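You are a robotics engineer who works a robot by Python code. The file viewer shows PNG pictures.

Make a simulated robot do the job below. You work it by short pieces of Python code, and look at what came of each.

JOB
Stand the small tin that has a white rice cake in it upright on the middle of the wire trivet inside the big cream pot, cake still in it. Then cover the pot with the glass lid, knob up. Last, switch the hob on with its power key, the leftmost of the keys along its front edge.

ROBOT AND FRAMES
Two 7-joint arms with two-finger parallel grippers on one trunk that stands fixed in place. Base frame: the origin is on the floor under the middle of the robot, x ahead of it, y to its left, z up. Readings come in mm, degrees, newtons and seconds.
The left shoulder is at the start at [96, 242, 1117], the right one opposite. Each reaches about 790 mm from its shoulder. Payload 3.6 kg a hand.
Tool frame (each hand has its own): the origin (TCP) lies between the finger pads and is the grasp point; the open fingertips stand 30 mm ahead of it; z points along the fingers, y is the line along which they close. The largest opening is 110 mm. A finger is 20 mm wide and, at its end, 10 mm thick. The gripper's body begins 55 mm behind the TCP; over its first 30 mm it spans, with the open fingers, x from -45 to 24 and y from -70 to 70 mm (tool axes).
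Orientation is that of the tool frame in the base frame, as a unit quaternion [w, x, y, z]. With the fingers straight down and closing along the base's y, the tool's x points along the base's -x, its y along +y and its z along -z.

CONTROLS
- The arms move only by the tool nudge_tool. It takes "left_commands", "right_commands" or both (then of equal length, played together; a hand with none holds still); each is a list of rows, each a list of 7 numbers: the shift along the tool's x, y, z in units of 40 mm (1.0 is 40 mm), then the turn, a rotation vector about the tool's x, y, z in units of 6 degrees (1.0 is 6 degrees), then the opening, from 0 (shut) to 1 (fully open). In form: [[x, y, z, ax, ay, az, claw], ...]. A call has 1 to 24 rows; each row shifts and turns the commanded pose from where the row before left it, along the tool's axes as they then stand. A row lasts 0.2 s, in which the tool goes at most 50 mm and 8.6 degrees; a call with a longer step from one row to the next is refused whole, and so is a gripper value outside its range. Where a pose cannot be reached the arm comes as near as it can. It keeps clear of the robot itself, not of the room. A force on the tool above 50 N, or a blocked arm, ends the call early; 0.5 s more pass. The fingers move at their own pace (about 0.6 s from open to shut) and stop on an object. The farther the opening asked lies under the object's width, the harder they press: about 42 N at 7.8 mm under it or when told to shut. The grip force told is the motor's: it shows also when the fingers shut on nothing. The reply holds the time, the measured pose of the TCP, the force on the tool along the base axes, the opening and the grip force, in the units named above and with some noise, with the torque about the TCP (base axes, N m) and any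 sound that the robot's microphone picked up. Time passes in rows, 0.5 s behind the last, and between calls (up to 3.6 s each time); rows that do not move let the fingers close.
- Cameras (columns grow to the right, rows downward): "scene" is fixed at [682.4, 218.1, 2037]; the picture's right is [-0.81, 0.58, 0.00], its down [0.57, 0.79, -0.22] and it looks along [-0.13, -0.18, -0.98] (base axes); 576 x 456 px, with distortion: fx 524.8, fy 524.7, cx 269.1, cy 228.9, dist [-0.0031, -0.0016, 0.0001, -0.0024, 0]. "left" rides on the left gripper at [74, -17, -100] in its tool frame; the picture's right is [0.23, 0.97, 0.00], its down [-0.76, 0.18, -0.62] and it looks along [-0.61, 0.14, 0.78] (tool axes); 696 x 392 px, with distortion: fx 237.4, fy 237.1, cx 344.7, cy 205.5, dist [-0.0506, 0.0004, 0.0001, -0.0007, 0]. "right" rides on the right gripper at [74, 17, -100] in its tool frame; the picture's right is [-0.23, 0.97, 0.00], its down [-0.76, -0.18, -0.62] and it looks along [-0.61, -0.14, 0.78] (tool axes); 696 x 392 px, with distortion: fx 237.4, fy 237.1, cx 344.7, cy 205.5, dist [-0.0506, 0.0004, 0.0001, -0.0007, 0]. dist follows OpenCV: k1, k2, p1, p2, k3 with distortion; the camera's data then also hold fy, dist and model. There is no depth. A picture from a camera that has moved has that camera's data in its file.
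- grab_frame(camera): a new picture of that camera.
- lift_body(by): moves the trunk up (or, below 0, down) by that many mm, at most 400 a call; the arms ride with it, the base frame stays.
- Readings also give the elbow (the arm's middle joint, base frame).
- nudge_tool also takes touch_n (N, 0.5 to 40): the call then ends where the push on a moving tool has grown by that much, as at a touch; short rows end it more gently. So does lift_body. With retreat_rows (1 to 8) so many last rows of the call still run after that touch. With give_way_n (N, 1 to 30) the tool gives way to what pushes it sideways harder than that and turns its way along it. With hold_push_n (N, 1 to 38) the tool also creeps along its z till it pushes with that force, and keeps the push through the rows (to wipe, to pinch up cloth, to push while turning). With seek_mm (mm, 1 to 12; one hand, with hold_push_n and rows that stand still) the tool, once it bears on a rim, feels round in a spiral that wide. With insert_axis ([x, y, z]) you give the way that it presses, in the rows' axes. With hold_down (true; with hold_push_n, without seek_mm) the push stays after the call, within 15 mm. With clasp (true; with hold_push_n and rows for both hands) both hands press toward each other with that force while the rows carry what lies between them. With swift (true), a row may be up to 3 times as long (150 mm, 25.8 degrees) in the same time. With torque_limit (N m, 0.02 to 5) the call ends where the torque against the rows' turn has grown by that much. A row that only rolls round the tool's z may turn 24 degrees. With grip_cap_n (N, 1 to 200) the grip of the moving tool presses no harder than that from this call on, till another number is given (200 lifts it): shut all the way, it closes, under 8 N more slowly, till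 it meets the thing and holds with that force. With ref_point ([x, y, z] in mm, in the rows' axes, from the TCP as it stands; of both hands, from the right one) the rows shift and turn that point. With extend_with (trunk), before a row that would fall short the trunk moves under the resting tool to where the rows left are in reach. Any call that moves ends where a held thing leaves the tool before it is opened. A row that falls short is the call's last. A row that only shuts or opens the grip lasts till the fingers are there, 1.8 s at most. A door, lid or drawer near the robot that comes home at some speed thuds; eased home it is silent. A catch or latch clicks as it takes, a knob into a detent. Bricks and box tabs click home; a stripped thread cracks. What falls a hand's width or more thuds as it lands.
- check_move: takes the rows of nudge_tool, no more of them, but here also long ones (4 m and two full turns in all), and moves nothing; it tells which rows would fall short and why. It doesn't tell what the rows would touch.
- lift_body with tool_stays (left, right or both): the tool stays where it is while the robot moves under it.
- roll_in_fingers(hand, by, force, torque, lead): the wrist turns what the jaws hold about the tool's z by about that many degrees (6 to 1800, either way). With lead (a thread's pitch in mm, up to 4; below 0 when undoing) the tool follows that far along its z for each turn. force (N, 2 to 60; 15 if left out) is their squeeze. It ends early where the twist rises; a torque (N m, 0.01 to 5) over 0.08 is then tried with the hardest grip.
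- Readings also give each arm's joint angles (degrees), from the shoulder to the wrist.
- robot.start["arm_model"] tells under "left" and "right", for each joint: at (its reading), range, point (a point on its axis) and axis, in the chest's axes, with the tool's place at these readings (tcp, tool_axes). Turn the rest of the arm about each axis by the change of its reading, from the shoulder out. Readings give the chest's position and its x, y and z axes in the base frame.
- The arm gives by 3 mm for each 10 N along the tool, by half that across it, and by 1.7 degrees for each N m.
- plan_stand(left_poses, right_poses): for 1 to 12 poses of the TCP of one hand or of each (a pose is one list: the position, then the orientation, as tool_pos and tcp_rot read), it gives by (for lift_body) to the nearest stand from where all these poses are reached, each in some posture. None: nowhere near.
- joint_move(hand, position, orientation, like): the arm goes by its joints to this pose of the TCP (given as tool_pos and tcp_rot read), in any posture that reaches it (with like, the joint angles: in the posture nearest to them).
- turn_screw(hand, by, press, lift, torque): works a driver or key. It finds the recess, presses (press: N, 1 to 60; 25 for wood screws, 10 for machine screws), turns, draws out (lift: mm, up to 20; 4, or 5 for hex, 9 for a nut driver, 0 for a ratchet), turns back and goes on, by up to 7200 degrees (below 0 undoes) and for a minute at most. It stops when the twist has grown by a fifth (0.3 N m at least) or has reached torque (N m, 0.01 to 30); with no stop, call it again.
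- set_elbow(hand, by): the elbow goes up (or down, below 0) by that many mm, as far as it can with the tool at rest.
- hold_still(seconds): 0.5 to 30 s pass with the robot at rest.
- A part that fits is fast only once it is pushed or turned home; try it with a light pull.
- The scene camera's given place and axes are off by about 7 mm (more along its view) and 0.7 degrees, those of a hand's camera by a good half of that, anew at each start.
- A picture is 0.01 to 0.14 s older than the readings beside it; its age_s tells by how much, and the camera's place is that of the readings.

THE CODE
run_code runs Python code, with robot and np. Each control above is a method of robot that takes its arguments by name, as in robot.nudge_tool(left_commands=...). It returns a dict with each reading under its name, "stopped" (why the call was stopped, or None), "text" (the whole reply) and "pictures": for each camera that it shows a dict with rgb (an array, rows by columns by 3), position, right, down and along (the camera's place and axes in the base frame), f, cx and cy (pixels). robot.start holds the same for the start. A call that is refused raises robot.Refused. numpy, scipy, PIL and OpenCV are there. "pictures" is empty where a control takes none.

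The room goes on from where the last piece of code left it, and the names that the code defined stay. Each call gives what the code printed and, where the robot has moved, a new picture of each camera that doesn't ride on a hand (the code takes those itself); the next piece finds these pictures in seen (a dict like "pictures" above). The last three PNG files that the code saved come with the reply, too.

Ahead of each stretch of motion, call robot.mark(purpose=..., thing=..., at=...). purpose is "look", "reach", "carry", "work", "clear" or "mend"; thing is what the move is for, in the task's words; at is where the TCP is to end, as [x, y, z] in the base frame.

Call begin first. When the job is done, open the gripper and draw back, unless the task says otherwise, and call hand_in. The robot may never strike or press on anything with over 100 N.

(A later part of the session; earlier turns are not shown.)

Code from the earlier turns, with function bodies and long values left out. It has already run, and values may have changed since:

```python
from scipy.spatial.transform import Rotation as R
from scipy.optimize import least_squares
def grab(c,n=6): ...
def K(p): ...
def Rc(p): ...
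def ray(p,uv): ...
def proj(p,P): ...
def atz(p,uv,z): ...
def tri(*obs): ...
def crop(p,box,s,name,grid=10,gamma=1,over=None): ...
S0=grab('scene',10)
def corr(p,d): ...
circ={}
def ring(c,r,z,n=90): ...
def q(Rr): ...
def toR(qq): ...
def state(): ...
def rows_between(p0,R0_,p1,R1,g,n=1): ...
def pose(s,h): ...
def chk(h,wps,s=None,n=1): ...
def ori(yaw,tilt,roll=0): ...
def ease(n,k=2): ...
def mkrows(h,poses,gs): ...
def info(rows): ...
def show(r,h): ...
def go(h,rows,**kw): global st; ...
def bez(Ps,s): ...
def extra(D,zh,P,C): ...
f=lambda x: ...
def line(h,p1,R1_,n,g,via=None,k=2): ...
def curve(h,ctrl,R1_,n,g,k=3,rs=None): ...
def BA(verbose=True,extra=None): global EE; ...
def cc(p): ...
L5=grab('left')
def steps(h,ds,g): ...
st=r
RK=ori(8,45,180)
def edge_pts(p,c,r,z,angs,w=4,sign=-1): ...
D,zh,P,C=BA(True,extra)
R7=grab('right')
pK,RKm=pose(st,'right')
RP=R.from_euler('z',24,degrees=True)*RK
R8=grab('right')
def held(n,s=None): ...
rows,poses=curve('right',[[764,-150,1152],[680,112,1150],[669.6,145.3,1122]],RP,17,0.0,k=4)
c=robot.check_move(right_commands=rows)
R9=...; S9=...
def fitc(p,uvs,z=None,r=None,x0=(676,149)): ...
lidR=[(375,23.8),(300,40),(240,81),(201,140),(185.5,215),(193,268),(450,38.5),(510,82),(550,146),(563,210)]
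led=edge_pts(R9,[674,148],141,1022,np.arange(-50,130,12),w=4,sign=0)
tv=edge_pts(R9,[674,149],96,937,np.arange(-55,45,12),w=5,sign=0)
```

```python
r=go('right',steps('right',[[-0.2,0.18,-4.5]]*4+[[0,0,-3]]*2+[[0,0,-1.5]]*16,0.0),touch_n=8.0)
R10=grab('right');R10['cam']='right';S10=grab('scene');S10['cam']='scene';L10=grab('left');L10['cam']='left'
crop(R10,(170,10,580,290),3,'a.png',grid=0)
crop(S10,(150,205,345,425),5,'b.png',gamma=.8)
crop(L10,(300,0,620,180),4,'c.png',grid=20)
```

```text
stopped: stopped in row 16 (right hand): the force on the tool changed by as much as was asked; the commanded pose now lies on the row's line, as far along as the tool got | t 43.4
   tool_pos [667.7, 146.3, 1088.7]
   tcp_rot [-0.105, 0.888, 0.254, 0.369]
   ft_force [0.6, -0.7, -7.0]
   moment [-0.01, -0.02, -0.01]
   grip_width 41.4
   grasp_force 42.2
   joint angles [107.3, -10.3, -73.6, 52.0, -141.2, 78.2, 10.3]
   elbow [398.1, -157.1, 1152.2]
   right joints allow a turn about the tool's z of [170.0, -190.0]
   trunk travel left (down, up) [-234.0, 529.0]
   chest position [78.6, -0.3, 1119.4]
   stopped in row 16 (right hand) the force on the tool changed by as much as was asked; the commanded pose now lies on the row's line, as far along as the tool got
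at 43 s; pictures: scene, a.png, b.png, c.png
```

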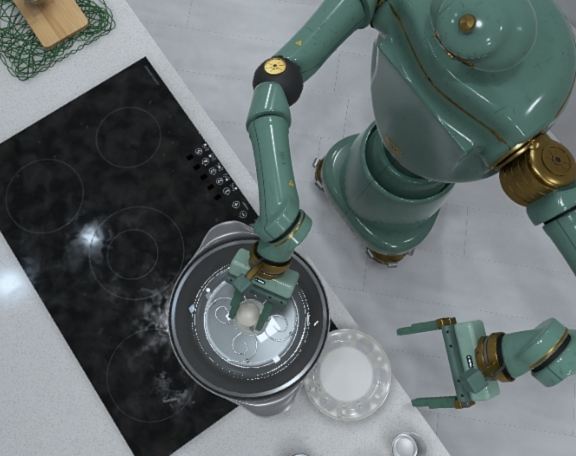

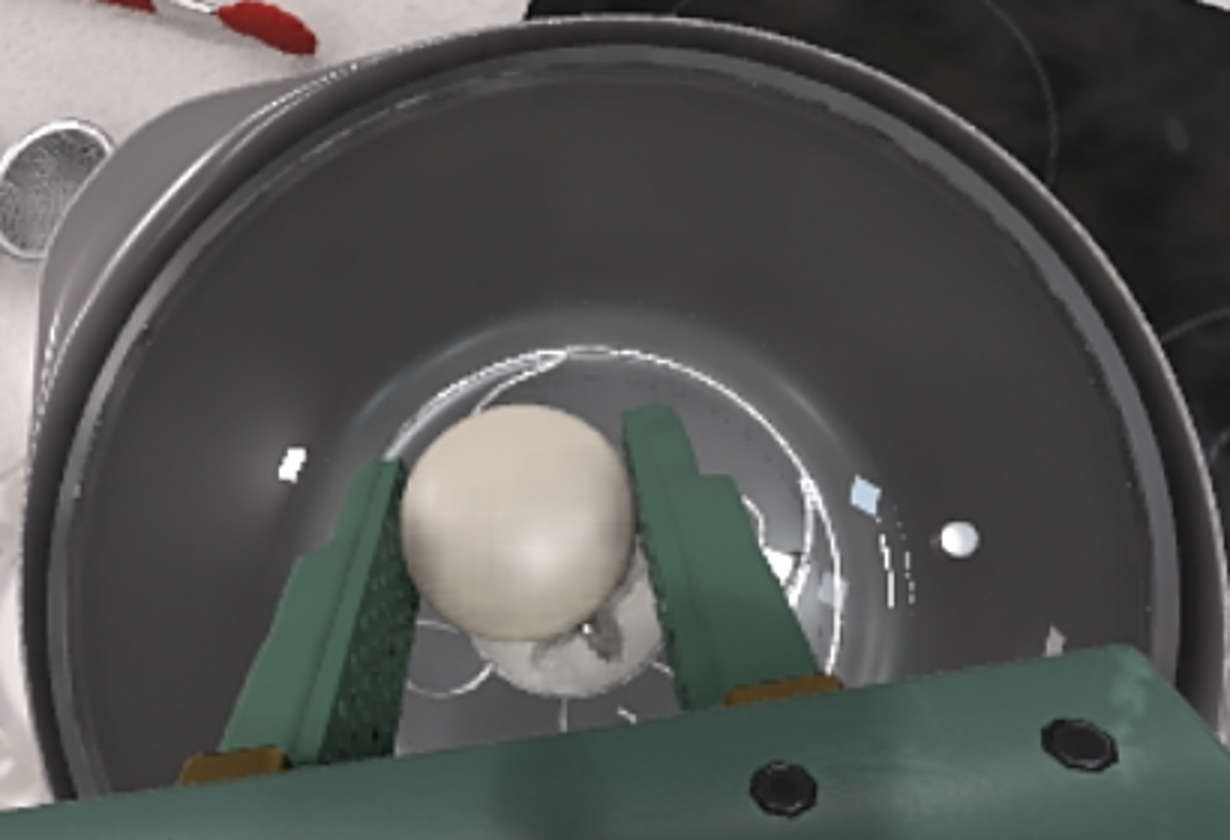

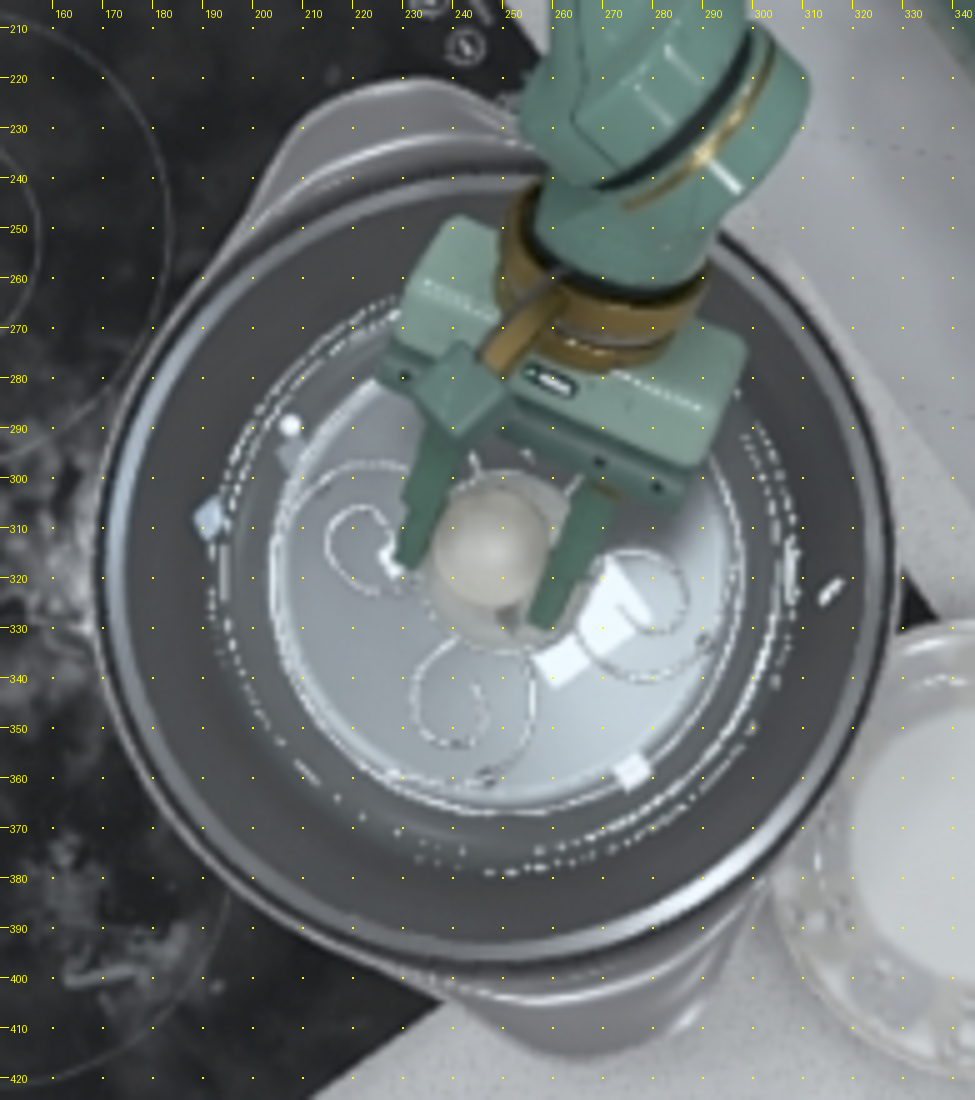

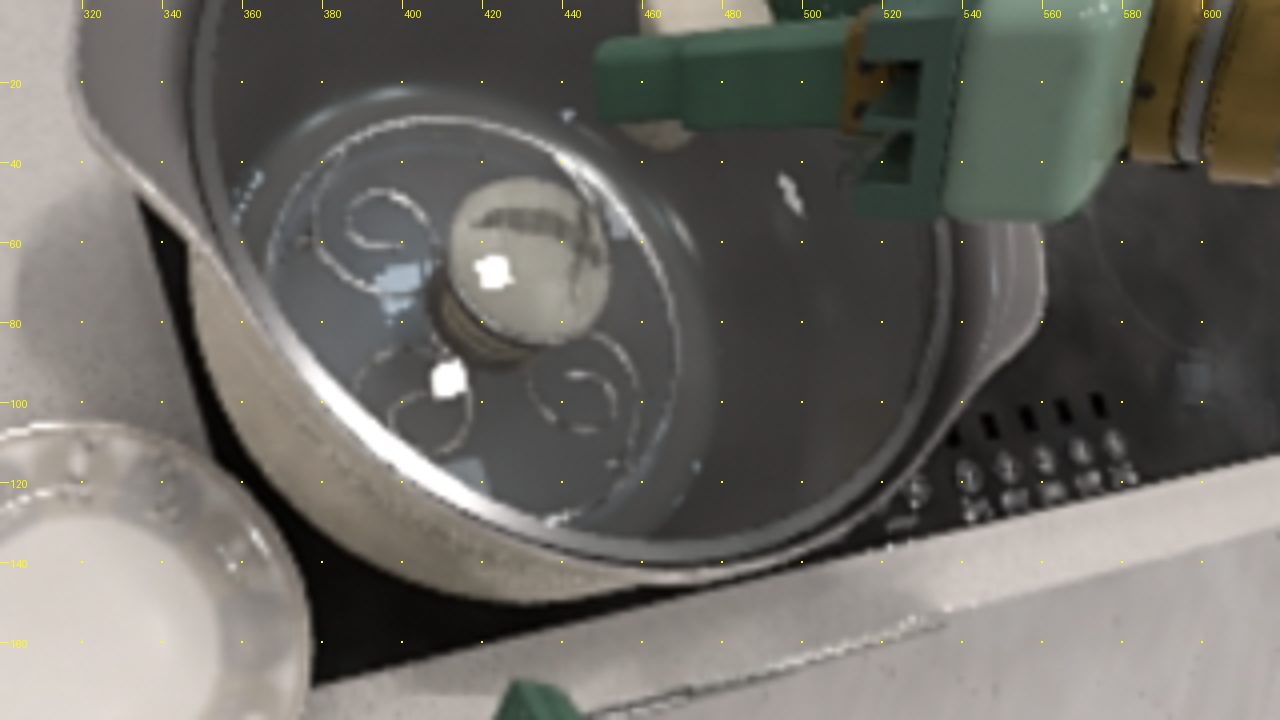

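```python
from scipy.spatial import cKDTree
pc=np.array([675.4,148.8])
ob=[ring(pc,r_,z_,180) for r_,z_ in [(154,1038),(154,1020),(150,990),(147,960),(142,930),(120,1040),(80,1050),(40,1056)]]
kn=np.vstack([ring(pc,22,z_,40) for z_ in (1077,1087)])
hd=np.array([atz(cc(S0),uv,z_) for z_ in (1030,1045) for uv in [(199,248),(204,236),(208,230),(214,225),(220,222),(228,220.5),(235,220),(243,223),(250,227),(258,231),(266,235)]])
tree=cKDTree(np.vstack(ob+[hd])); ktree=cKDTree(kn)
def boxp(x,y,z,n=6): return np.array(np.meshgrid(np.linspace(*x,n),np.linspace(*y,n),np.linspace(*z,n))).reshape(3,-1).T
def handpts(g):
    w=g*55
    return np.vstack([boxp((-10,10),(w,w+14),(-55,30)),boxp((-10,10),(-w-14,-w),(-55,30)),boxp((-45,24),(-72,72),(-120,-55),9),boxp((55,100),(-5,40),(-125,-85))])
def clear(poses,gs):
    for (p,Ra),g in zip(poses,gs):
        X=p+Ra.apply(handpts(g)); print(p,round(g,2),'pot',tree.query(X)[0].min().round(),'knob',ktree.query(X)[0].min().round(),'low',X[:,2].min().round())
key=P['power'].copy(); RY=ori(32,45,180); fw=np.array([np.cos(np.radians(32)),np.sin(np.radians(32)),0])
tipoff=np.array([-9.3,0,29.3])
kp_=key-RY.apply(tipoff); hov=kp_+[0,0,28]-fw*14
print(key,kp_,hov)
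p0,_=pose(st,'right')
rows,poses=curve('right',[p0-RY.apply([0,0,90]),[500,-20,1150],[470,-65,1060],hov],RY,16,0,k=3)
gs=list(np.interp(range(16),[0,4,10],[.6,.6,0]))
rows=mkrows('right',poses,gs); clear(poses,gs)
rel=steps('right',[[0,0,-1.5],[0,0,0]],[0.0,0.6])
c=robot.check_move(right_commands=rel+rows+steps('right',[fw*14+[0,0,-35]],0));print(c['text'])
```

```text
[562.13 -11.46 917.12] [550.13 -18.95 944.41] [538.26 -26.37 972.41]
16 rows; max step 28.299012455184226 max turn 0.012052793245616785
[ 662.47  142.84 1094.43] 0.6 pot 10.0 knob 9.0 low 1066.0
[ 652.36  135.27 1103.51] 0.6 pot 19.0 knob 10.0 low 1075.0
[ 636.95  122.25 1113.78] 0.6 pot 30.0 knob 18.0 low 1085.0
[ 617.25  103.88 1122.41] 0.6 pot 44.0 knob 36.0 low 1094.0
[ 597.54   84.11 1127.01] 0.6 pot 49.0 knob 59.0 low 1099.0
[ 578.14   63.52 1127.9 ] 0.5 pot 60.0 knob 82.0 low 1100.0
[ 559.37   42.55 1125.03] 0.4 pot 53.0 knob 107.0 low 1097.0
[ 541.65   21.62 1118.07] 0.3 pot 46.0 knob 132.0 low 1090.0
[ 525.74    1.42 1106.33] 0.2 pot 49.0 knob 156.0 low 1078.0
[ 513.09  -16.81 1088.89] 0.1 pot 51.0 knob 178.0 low 1061.0
[ 506.08  -30.71 1065.43] 0.0 pot 55.0 knob 196.0 low 1037.0
[ 506.92  -37.65 1038.19] 0.0 pot 55.0 knob 205.0 low 1010.0
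[ 515.04  -37.37 1011.18] 0.0 pot 58.0 knob 209.0 low 983.0
[525.19 -33.27 991.38] 0.0 pot 56.0 knob 206.0 low 963.0
[533.43 -29.05 978.87] 0.0 pot 50.0 knob 195.0 low 951.0
[538.26 -26.37 972.41] 0.0 pot 44.0 knob 190.0 low 944.0
every row is in reach
at 43 s; pictures: scene
```

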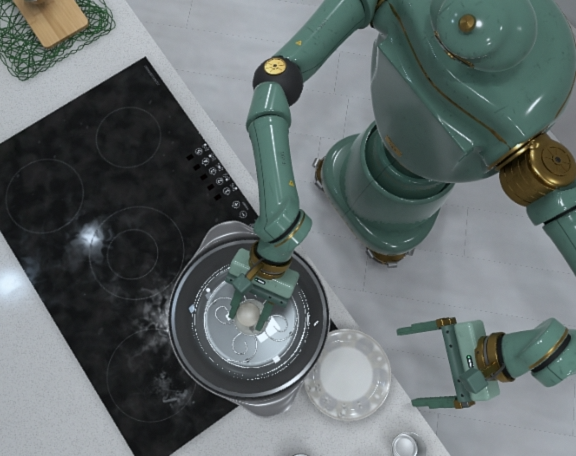

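```python
robot.mark(purpose='clear',thing='glass lid',at=[float(x) for x in p0])
r=go('right',steps('right',[[0,0,-1.5],[0,0,0]],[0.0,0.65]))
rows,poses=curve('right',[p0-RY.apply([0,0,100]),[500,-20,1150],[470,-65,1060],hov],RY,16,0,k=3)
gs=list(np.interp(range(16),[0,4,10],[.65,.65,0]))
rows=mkrows('right',poses,gs)
robot.mark(purpose='reach',thing='power key of the hob',at=[float(x) for x in hov])
r=go('right',rows)
R11=grab('right');R11['cam']='right';S11=grab('scene');S11['cam']='scene'
crop(R11,(0,0,696,392),2,'a.png',grid=50,over=[(proj(cc(R11),list(P.values())),'red')])
crop(R11,(290,100,520,240),5,'b.png',over=[(proj(cc(R11),list(P.values())),'red')])
crop(S11,(150,130,345,425),4,'c.png',gamma=.8)
```

```text
stopped: None | t 44.0
   tool_pos [667.4, 146.2, 1086.5]
   tcp_rot [-0.107, 0.889, 0.253, 0.367]
   ft_force [-0.3, 0.3, 0.2]
   moment [-0.02, 0.04, 0.0]
   grip_width 71.6
   grasp_force 0.1
   joint angles [107.1, -10.3, -73.5, 51.9, -140.9, 78.1, 10.2]
   elbow [396.9, -156.0, 1151.5]
   right joints allow a turn about the tool's z of [170.0, -190.0]
   trunk travel left (down, up) [-234.0, 529.0]
   chest position [77.3, -0.0, 1120.3]
16 rows; max step 28.58675190480644 max turn 0.022060303843662882
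stopped: None | t 47.5
   tool_pos [536.9, -24.2, 972.8]
   tcp_rot [-0.104, 0.888, 0.255, 0.368]
   ft_force [-0.2, 1.6, 0.1]
   moment [0.0, -0.03, 0.0]
   grip_width 0.0
   grasp_force 32.4
   joint angles [92.6, 31.4, -81.0, 118.4, -157.3, 84.7, 33.4]
   elbow [375.7, -381.6, 1074.3]
   right joints allow a turn about the tool's z of [150.0, -290.0]
   trunk travel left (down, up) [-234.0, 529.0]
   chest position [77.3, -0.1, 1120.2]
at 48 s; pictures: scene, a.png, b.png, c.png
```

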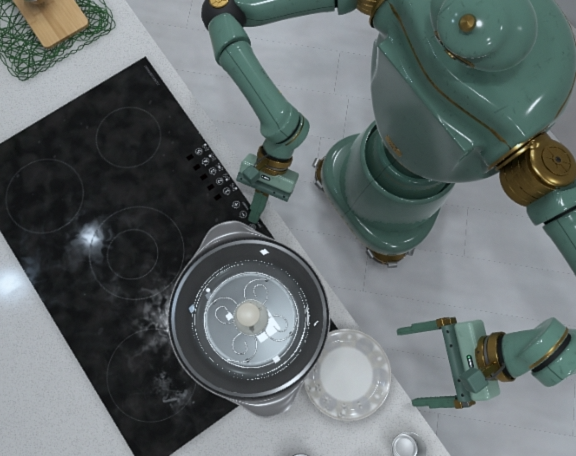

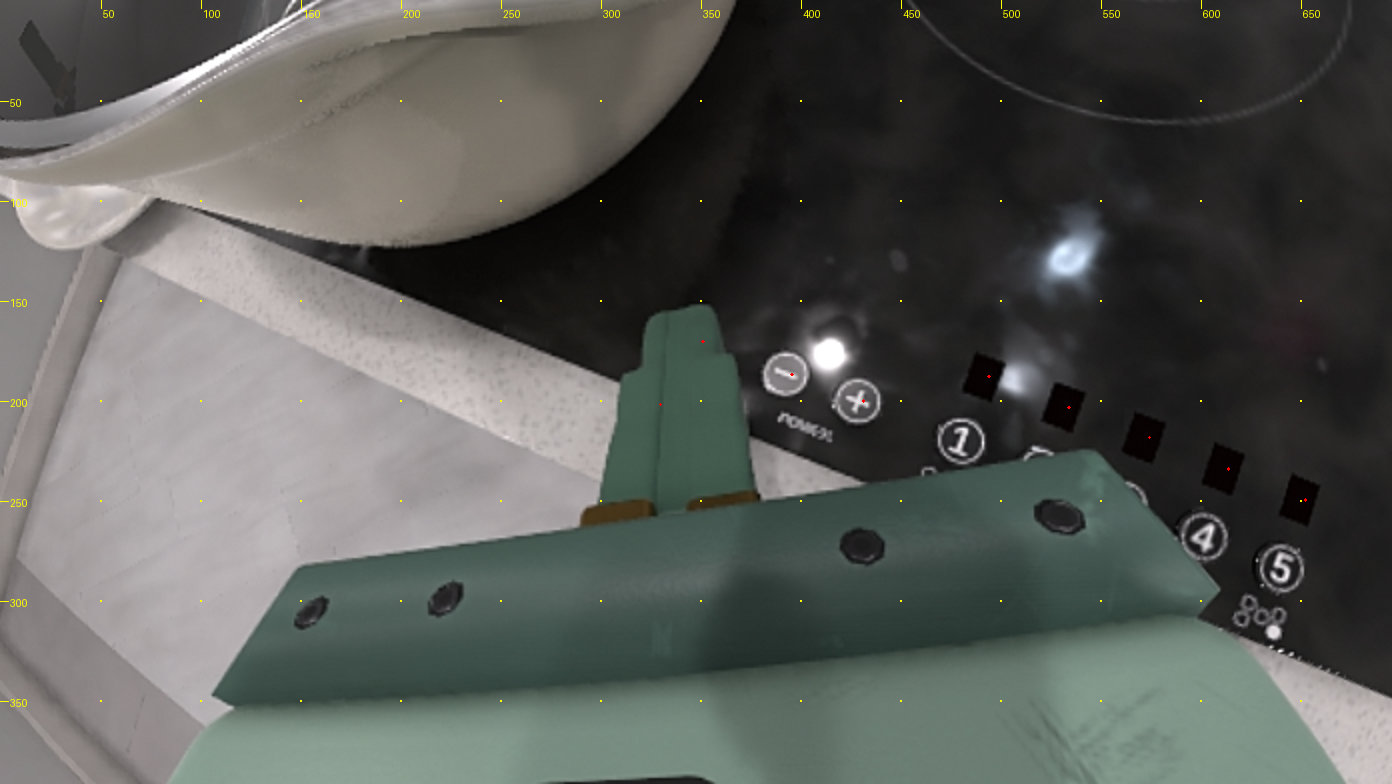

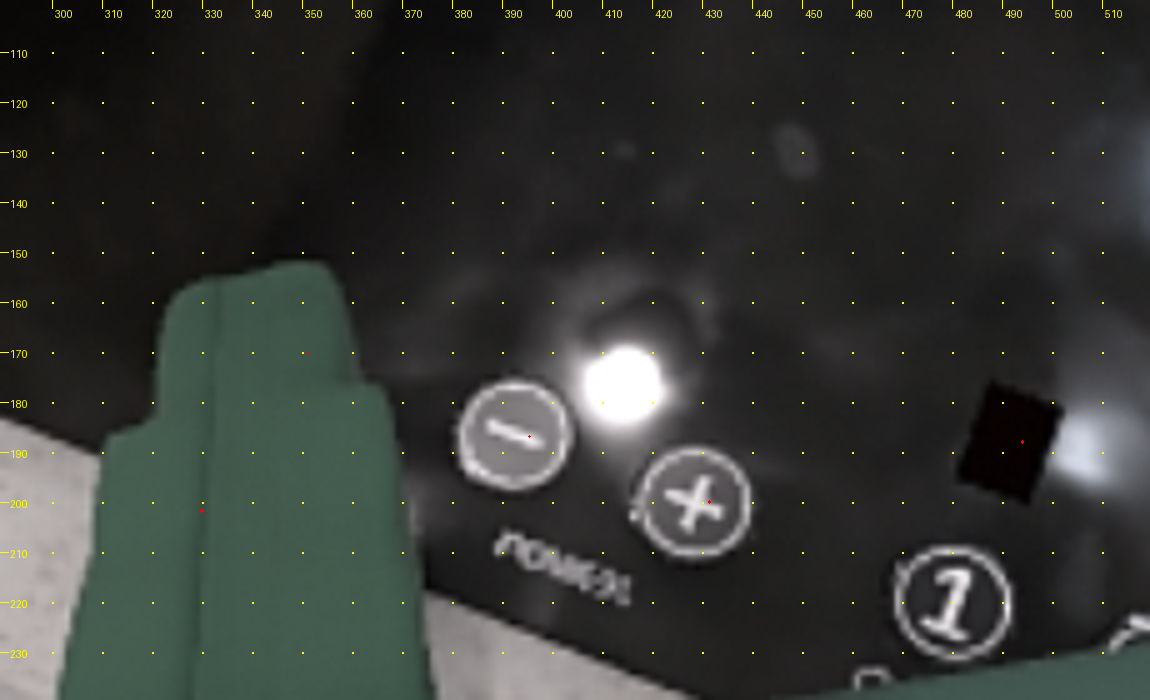

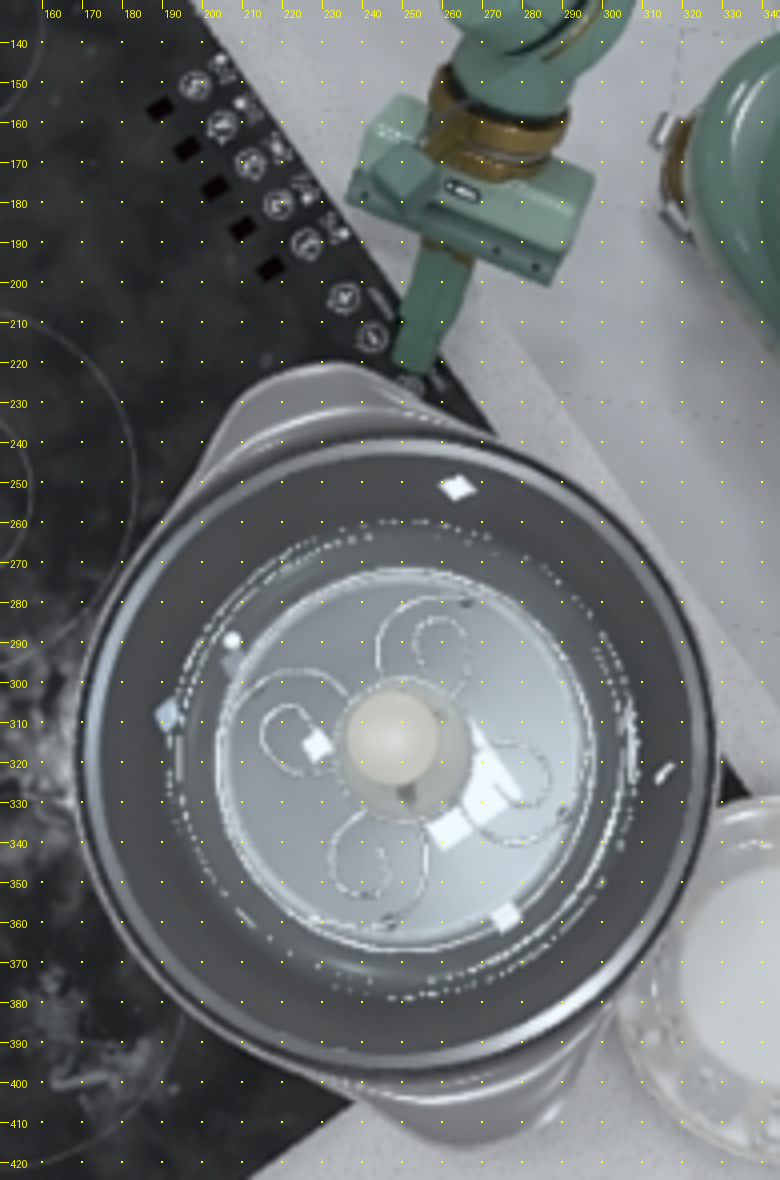

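```python
a=atz(cc(R11),(392.3,186.3),917.1);b=atz(cc(R11),(428.2,199.8),917.1)
off=((a-P['k6'])+(b-P['k5']))/2; print(a,b,off)
key2=key+[off[0],off[1],0]
p0,Ra=pose(st,'right'); kp_=key2-Ra.apply(tipoff); d=kp_+[0,0,7]-p0; print(kp_,d)
ds=[d/5]*5+[[0,0,-1.3]]*13+[[0,0,-0.8],[0,0,0],[0,0,7],np.array([0,0,13])-fw*10,np.array([0,0,12])-fw*16,np.array([0,0,6])-fw*10]
robot.mark(purpose='work',thing='power key of the hob',at=[float(x) for x in kp_])
r=go('right',steps('right',ds,0.0),touch_n=4.0,retreat_rows=6)
print(r['text'])
R12=grab('right');R12['cam']='right';S12=grab('scene');S12['cam']='scene'
crop(R12,(0,0,696,392),2,'a.png',grid=0)
crop(S12,(170,130,290,250),8,'c.png',gamma=.8,grid=0)
```

```text
[561.65 -44.51 917.1 ] [561.68 -71.65 917.1 ] [-0.61  2.15 -0.02]
[549.49 -16.72 944.42] [ 12.59   7.48 -21.38]
stopped: None | t 52.7
   tool_pos [519.7, -39.3, 979.9]
   tcp_rot [-0.105, 0.887, 0.254, 0.371]
   ft_force [-0.2, 0.1, 1.1]
   moment [-0.02, -0.02, -0.01]
   grip_width 0.0
   grasp_force 32.4
   joint angles [92.8, 34.6, -80.2, 123.8, -157.8, 86.7, 34.2]
   elbow [366.6, -394.4, 1075.3]
   right joints allow a turn about the tool's z of [150.0, -290.0]
   a touch in row 14; it went on from row 19 
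   trunk travel left (down, up) [-234.0, 529.0]
   chest position [77.2, -0.1, 1120.2]
   heard click
time_s: 52.7
left_tool_pos: [490.7, 379.1, 1171.4]
left_tcp_rot: [0.084, 0.902, -0.203, 0.371]
left_ft_force: [0.2, -0.2, -0.4]
left_moment: [0.02, -0.02, -0.01]
left_grip_width: 100.7
left_grasp_force: 0.2
left_joint angles: [116.4, 82.8, -67.4, 111.8, -107.5, 93.9, -20.3]
left_elbow: [159.1, 547.3, 1143.8]
right_tool_pos: [519.7, -39.3, 979.9]
right_tcp_rot: [-0.105, 0.887, 0.254, 0.371]
right_ft_force: [-0.2, 0.1, 1.1]
right_moment: [-0.02, -0.02, -0.01]
right_grip_width: 0.0
right_grasp_force: 32.4
right_joint angles: [92.8, 34.6, -80.2, 123.8, -157.8, 86.7, 34.2]
right_elbow: [366.6, -394.4, 1075.3]
right joints allow a turn about the tool's z of: [150.0, -290.0]
a touch in row 14; it went on from row 19
trunk travel left (down, up): [-234.0, 529.0]
chest position: [77.2, -0.1, 1120.2]
chest axes: [[0.9769, 0.0, -0.2139], [0.0, 1.0, -0.0001], [0.2139, 0.0001, 0.9769]]
heard: click
at 53 s; pictures: scene, a.png, c.png
```

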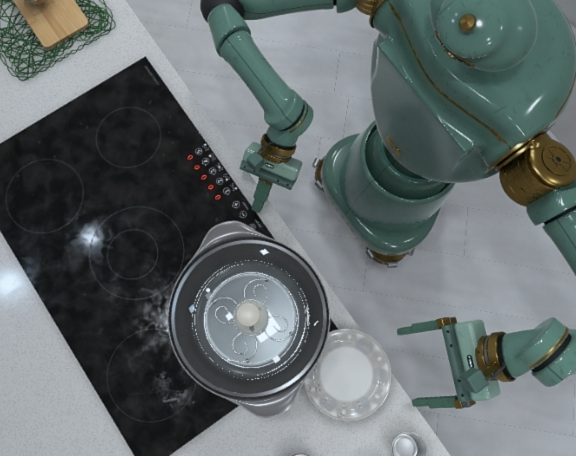

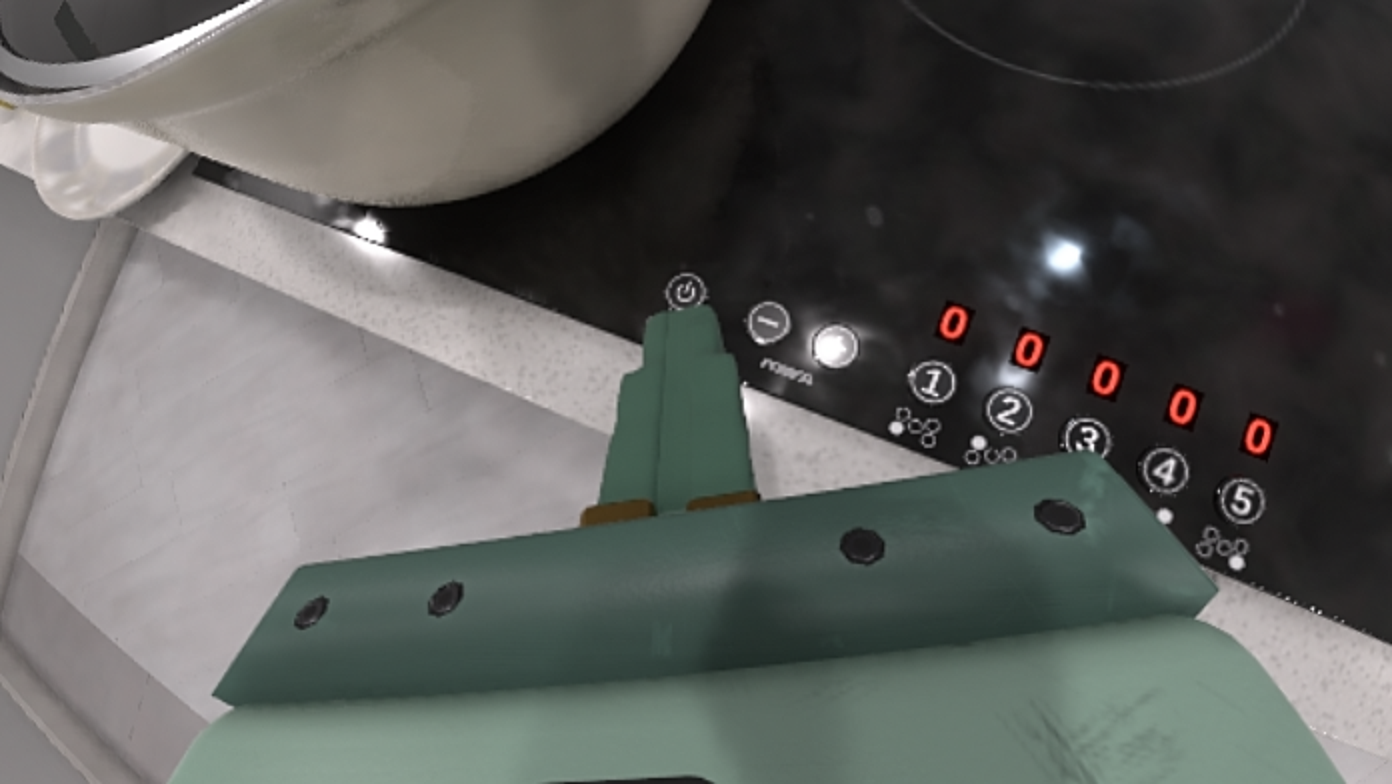

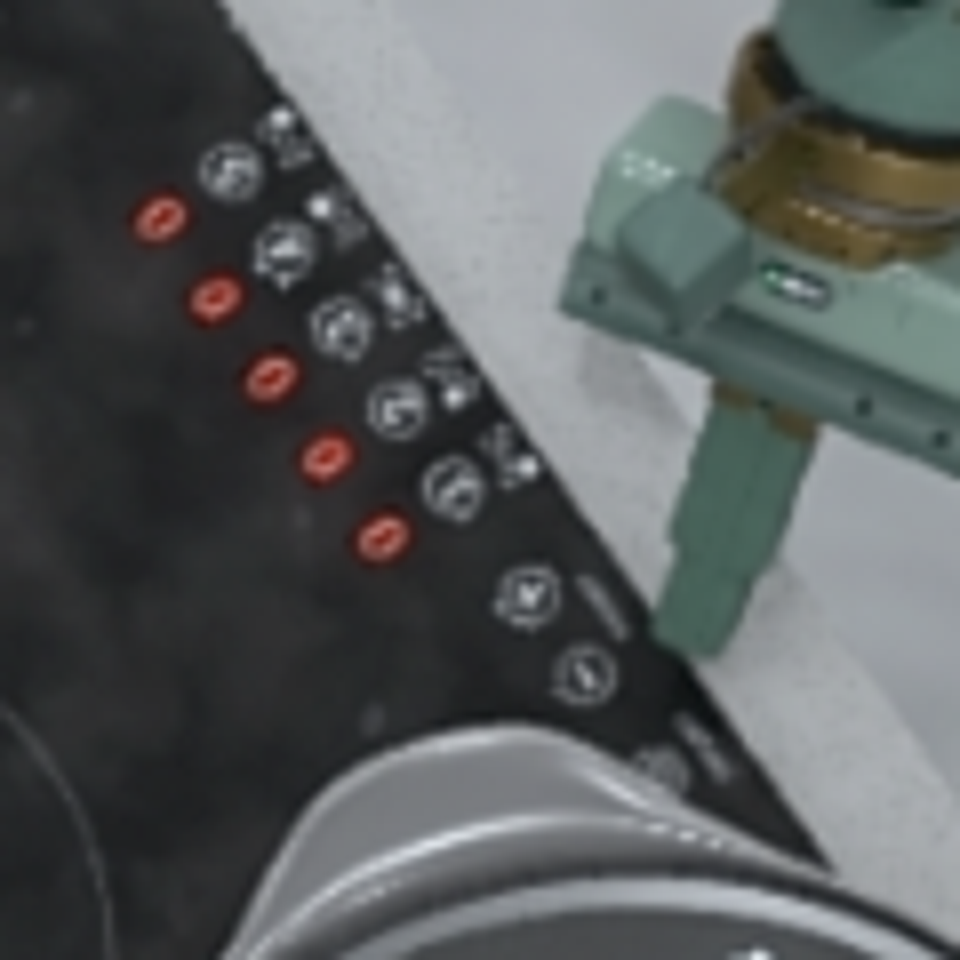

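```python
end=[465,-110,1110]
rows=line('right',end,RY,8,[0,0.1,0.35,0.6,0.85,1,1,1])
c=robot.check_move(right_commands=rows);print(c['text'])
if 'every row' in c['text']:
    robot.mark(purpose='clear',thing='power key of the hob',at=end)
    r=go('right',rows)
S13=grab('scene');S13['cam']='scene';L13=grab('left');R13=grab('right')
crop(S13,(140,120,420,440),3,'a.png',gamma=.8,grid=0)
crop(L13,(0,0,696,392),2,'b.png',grid=0)
crop(R13,(0,0,696,392),2,'c.png',grid=0)
```

```text
8 rows; max step 25.188813359701978 max turn 0.06259090898404707
every row is in reach
stopped: None | t 55.3
   tool_pos [465.3, -109.0, 1111.1]
   tcp_rot [-0.104, 0.889, 0.253, 0.367]
   ft_force [0.9, 0.8, -0.5]
   moment [-0.02, -0.01, 0.05]
   grip_width 109.6
   grasp_force 0.1
   joint angles [107.7, 47.0, -66.2, 133.1, -135.0, 98.3, 25.3]
   elbow [326.0, -448.8, 1148.2]
   right joints allow a turn about the tool's z of [170.0, -220.0]
   trunk travel left (down, up) [-234.0, 529.0]
   chest position [77.1, -0.2, 1120.2]
at 55 s; pictures: scene, a.png, b.png, c.png
```

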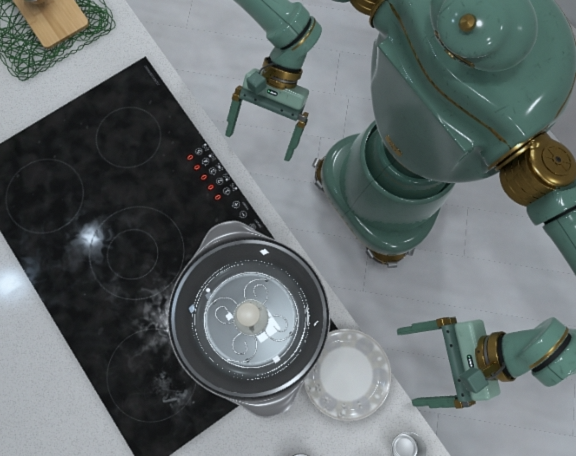

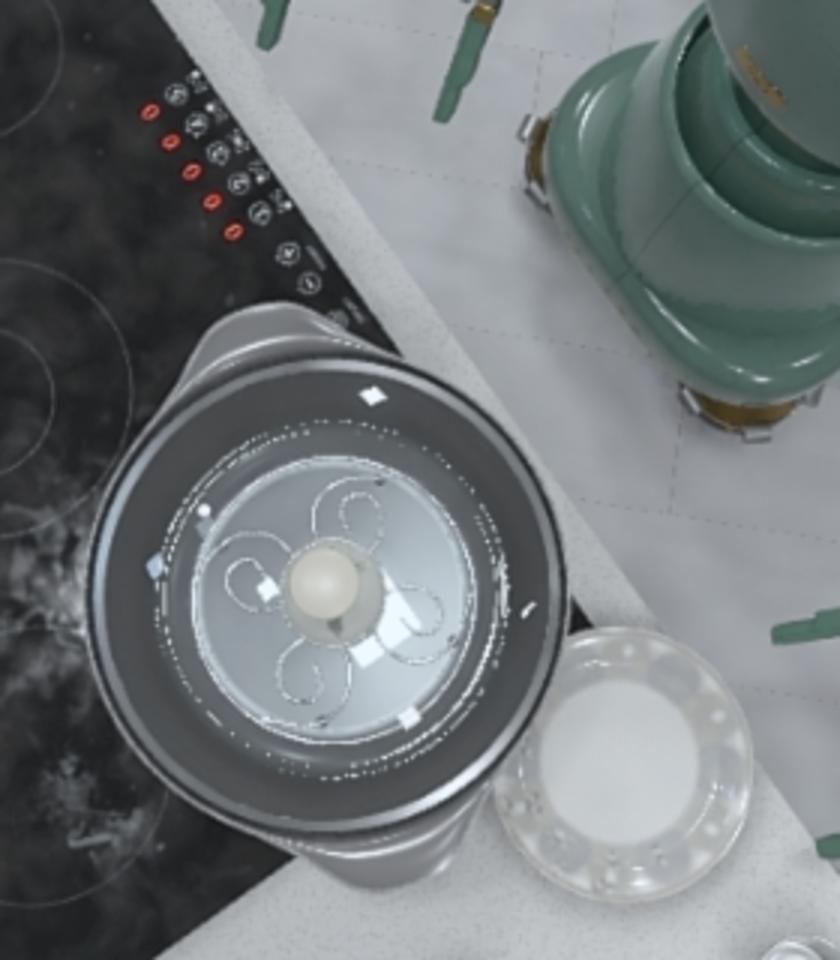

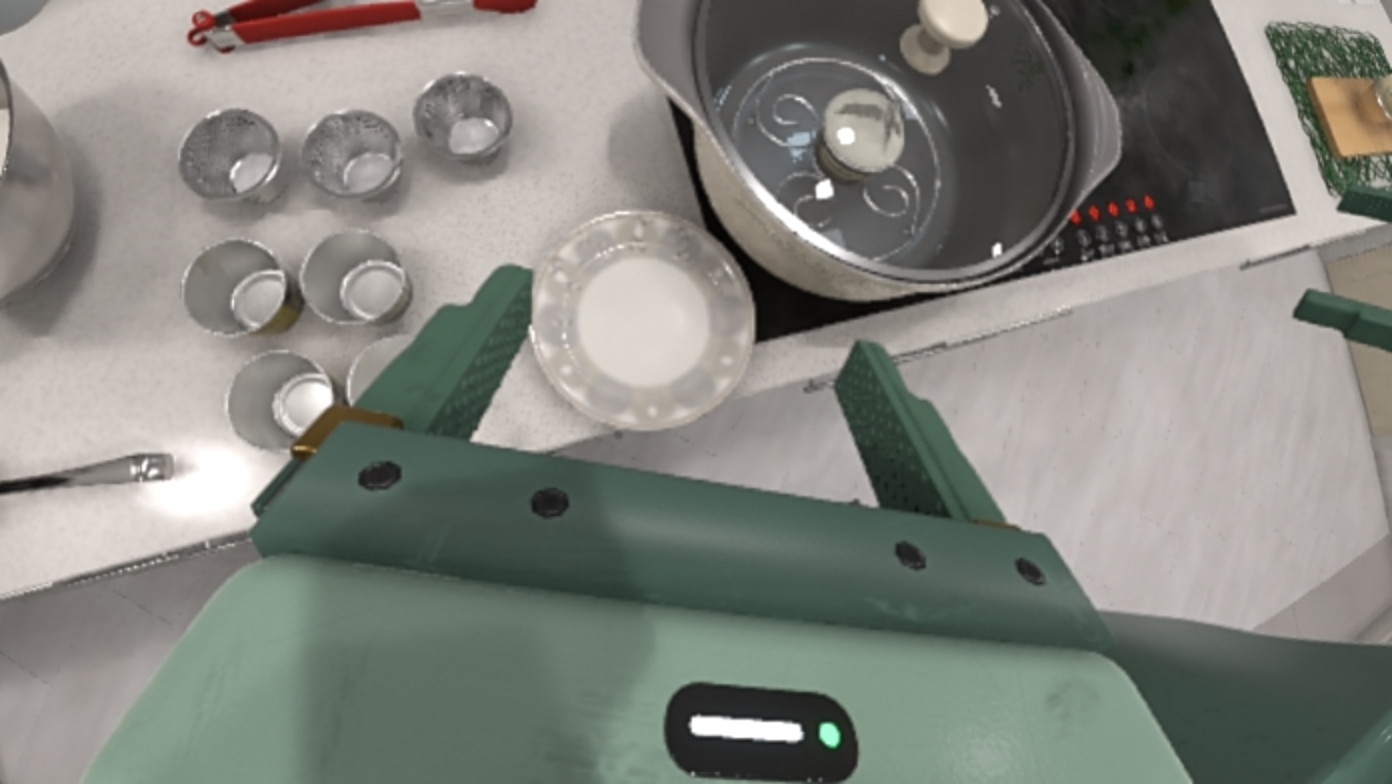

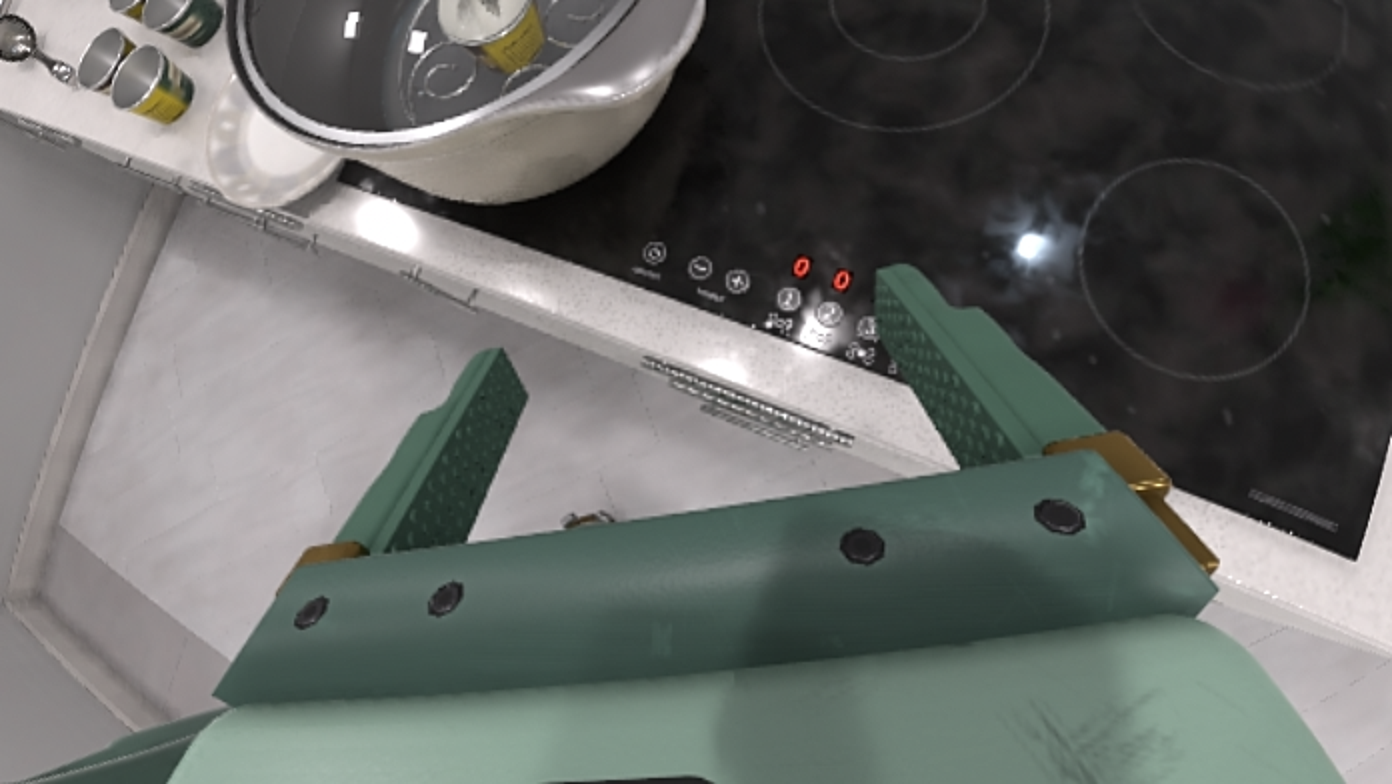

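Request:
hand_in()

```text
Handed in.
```

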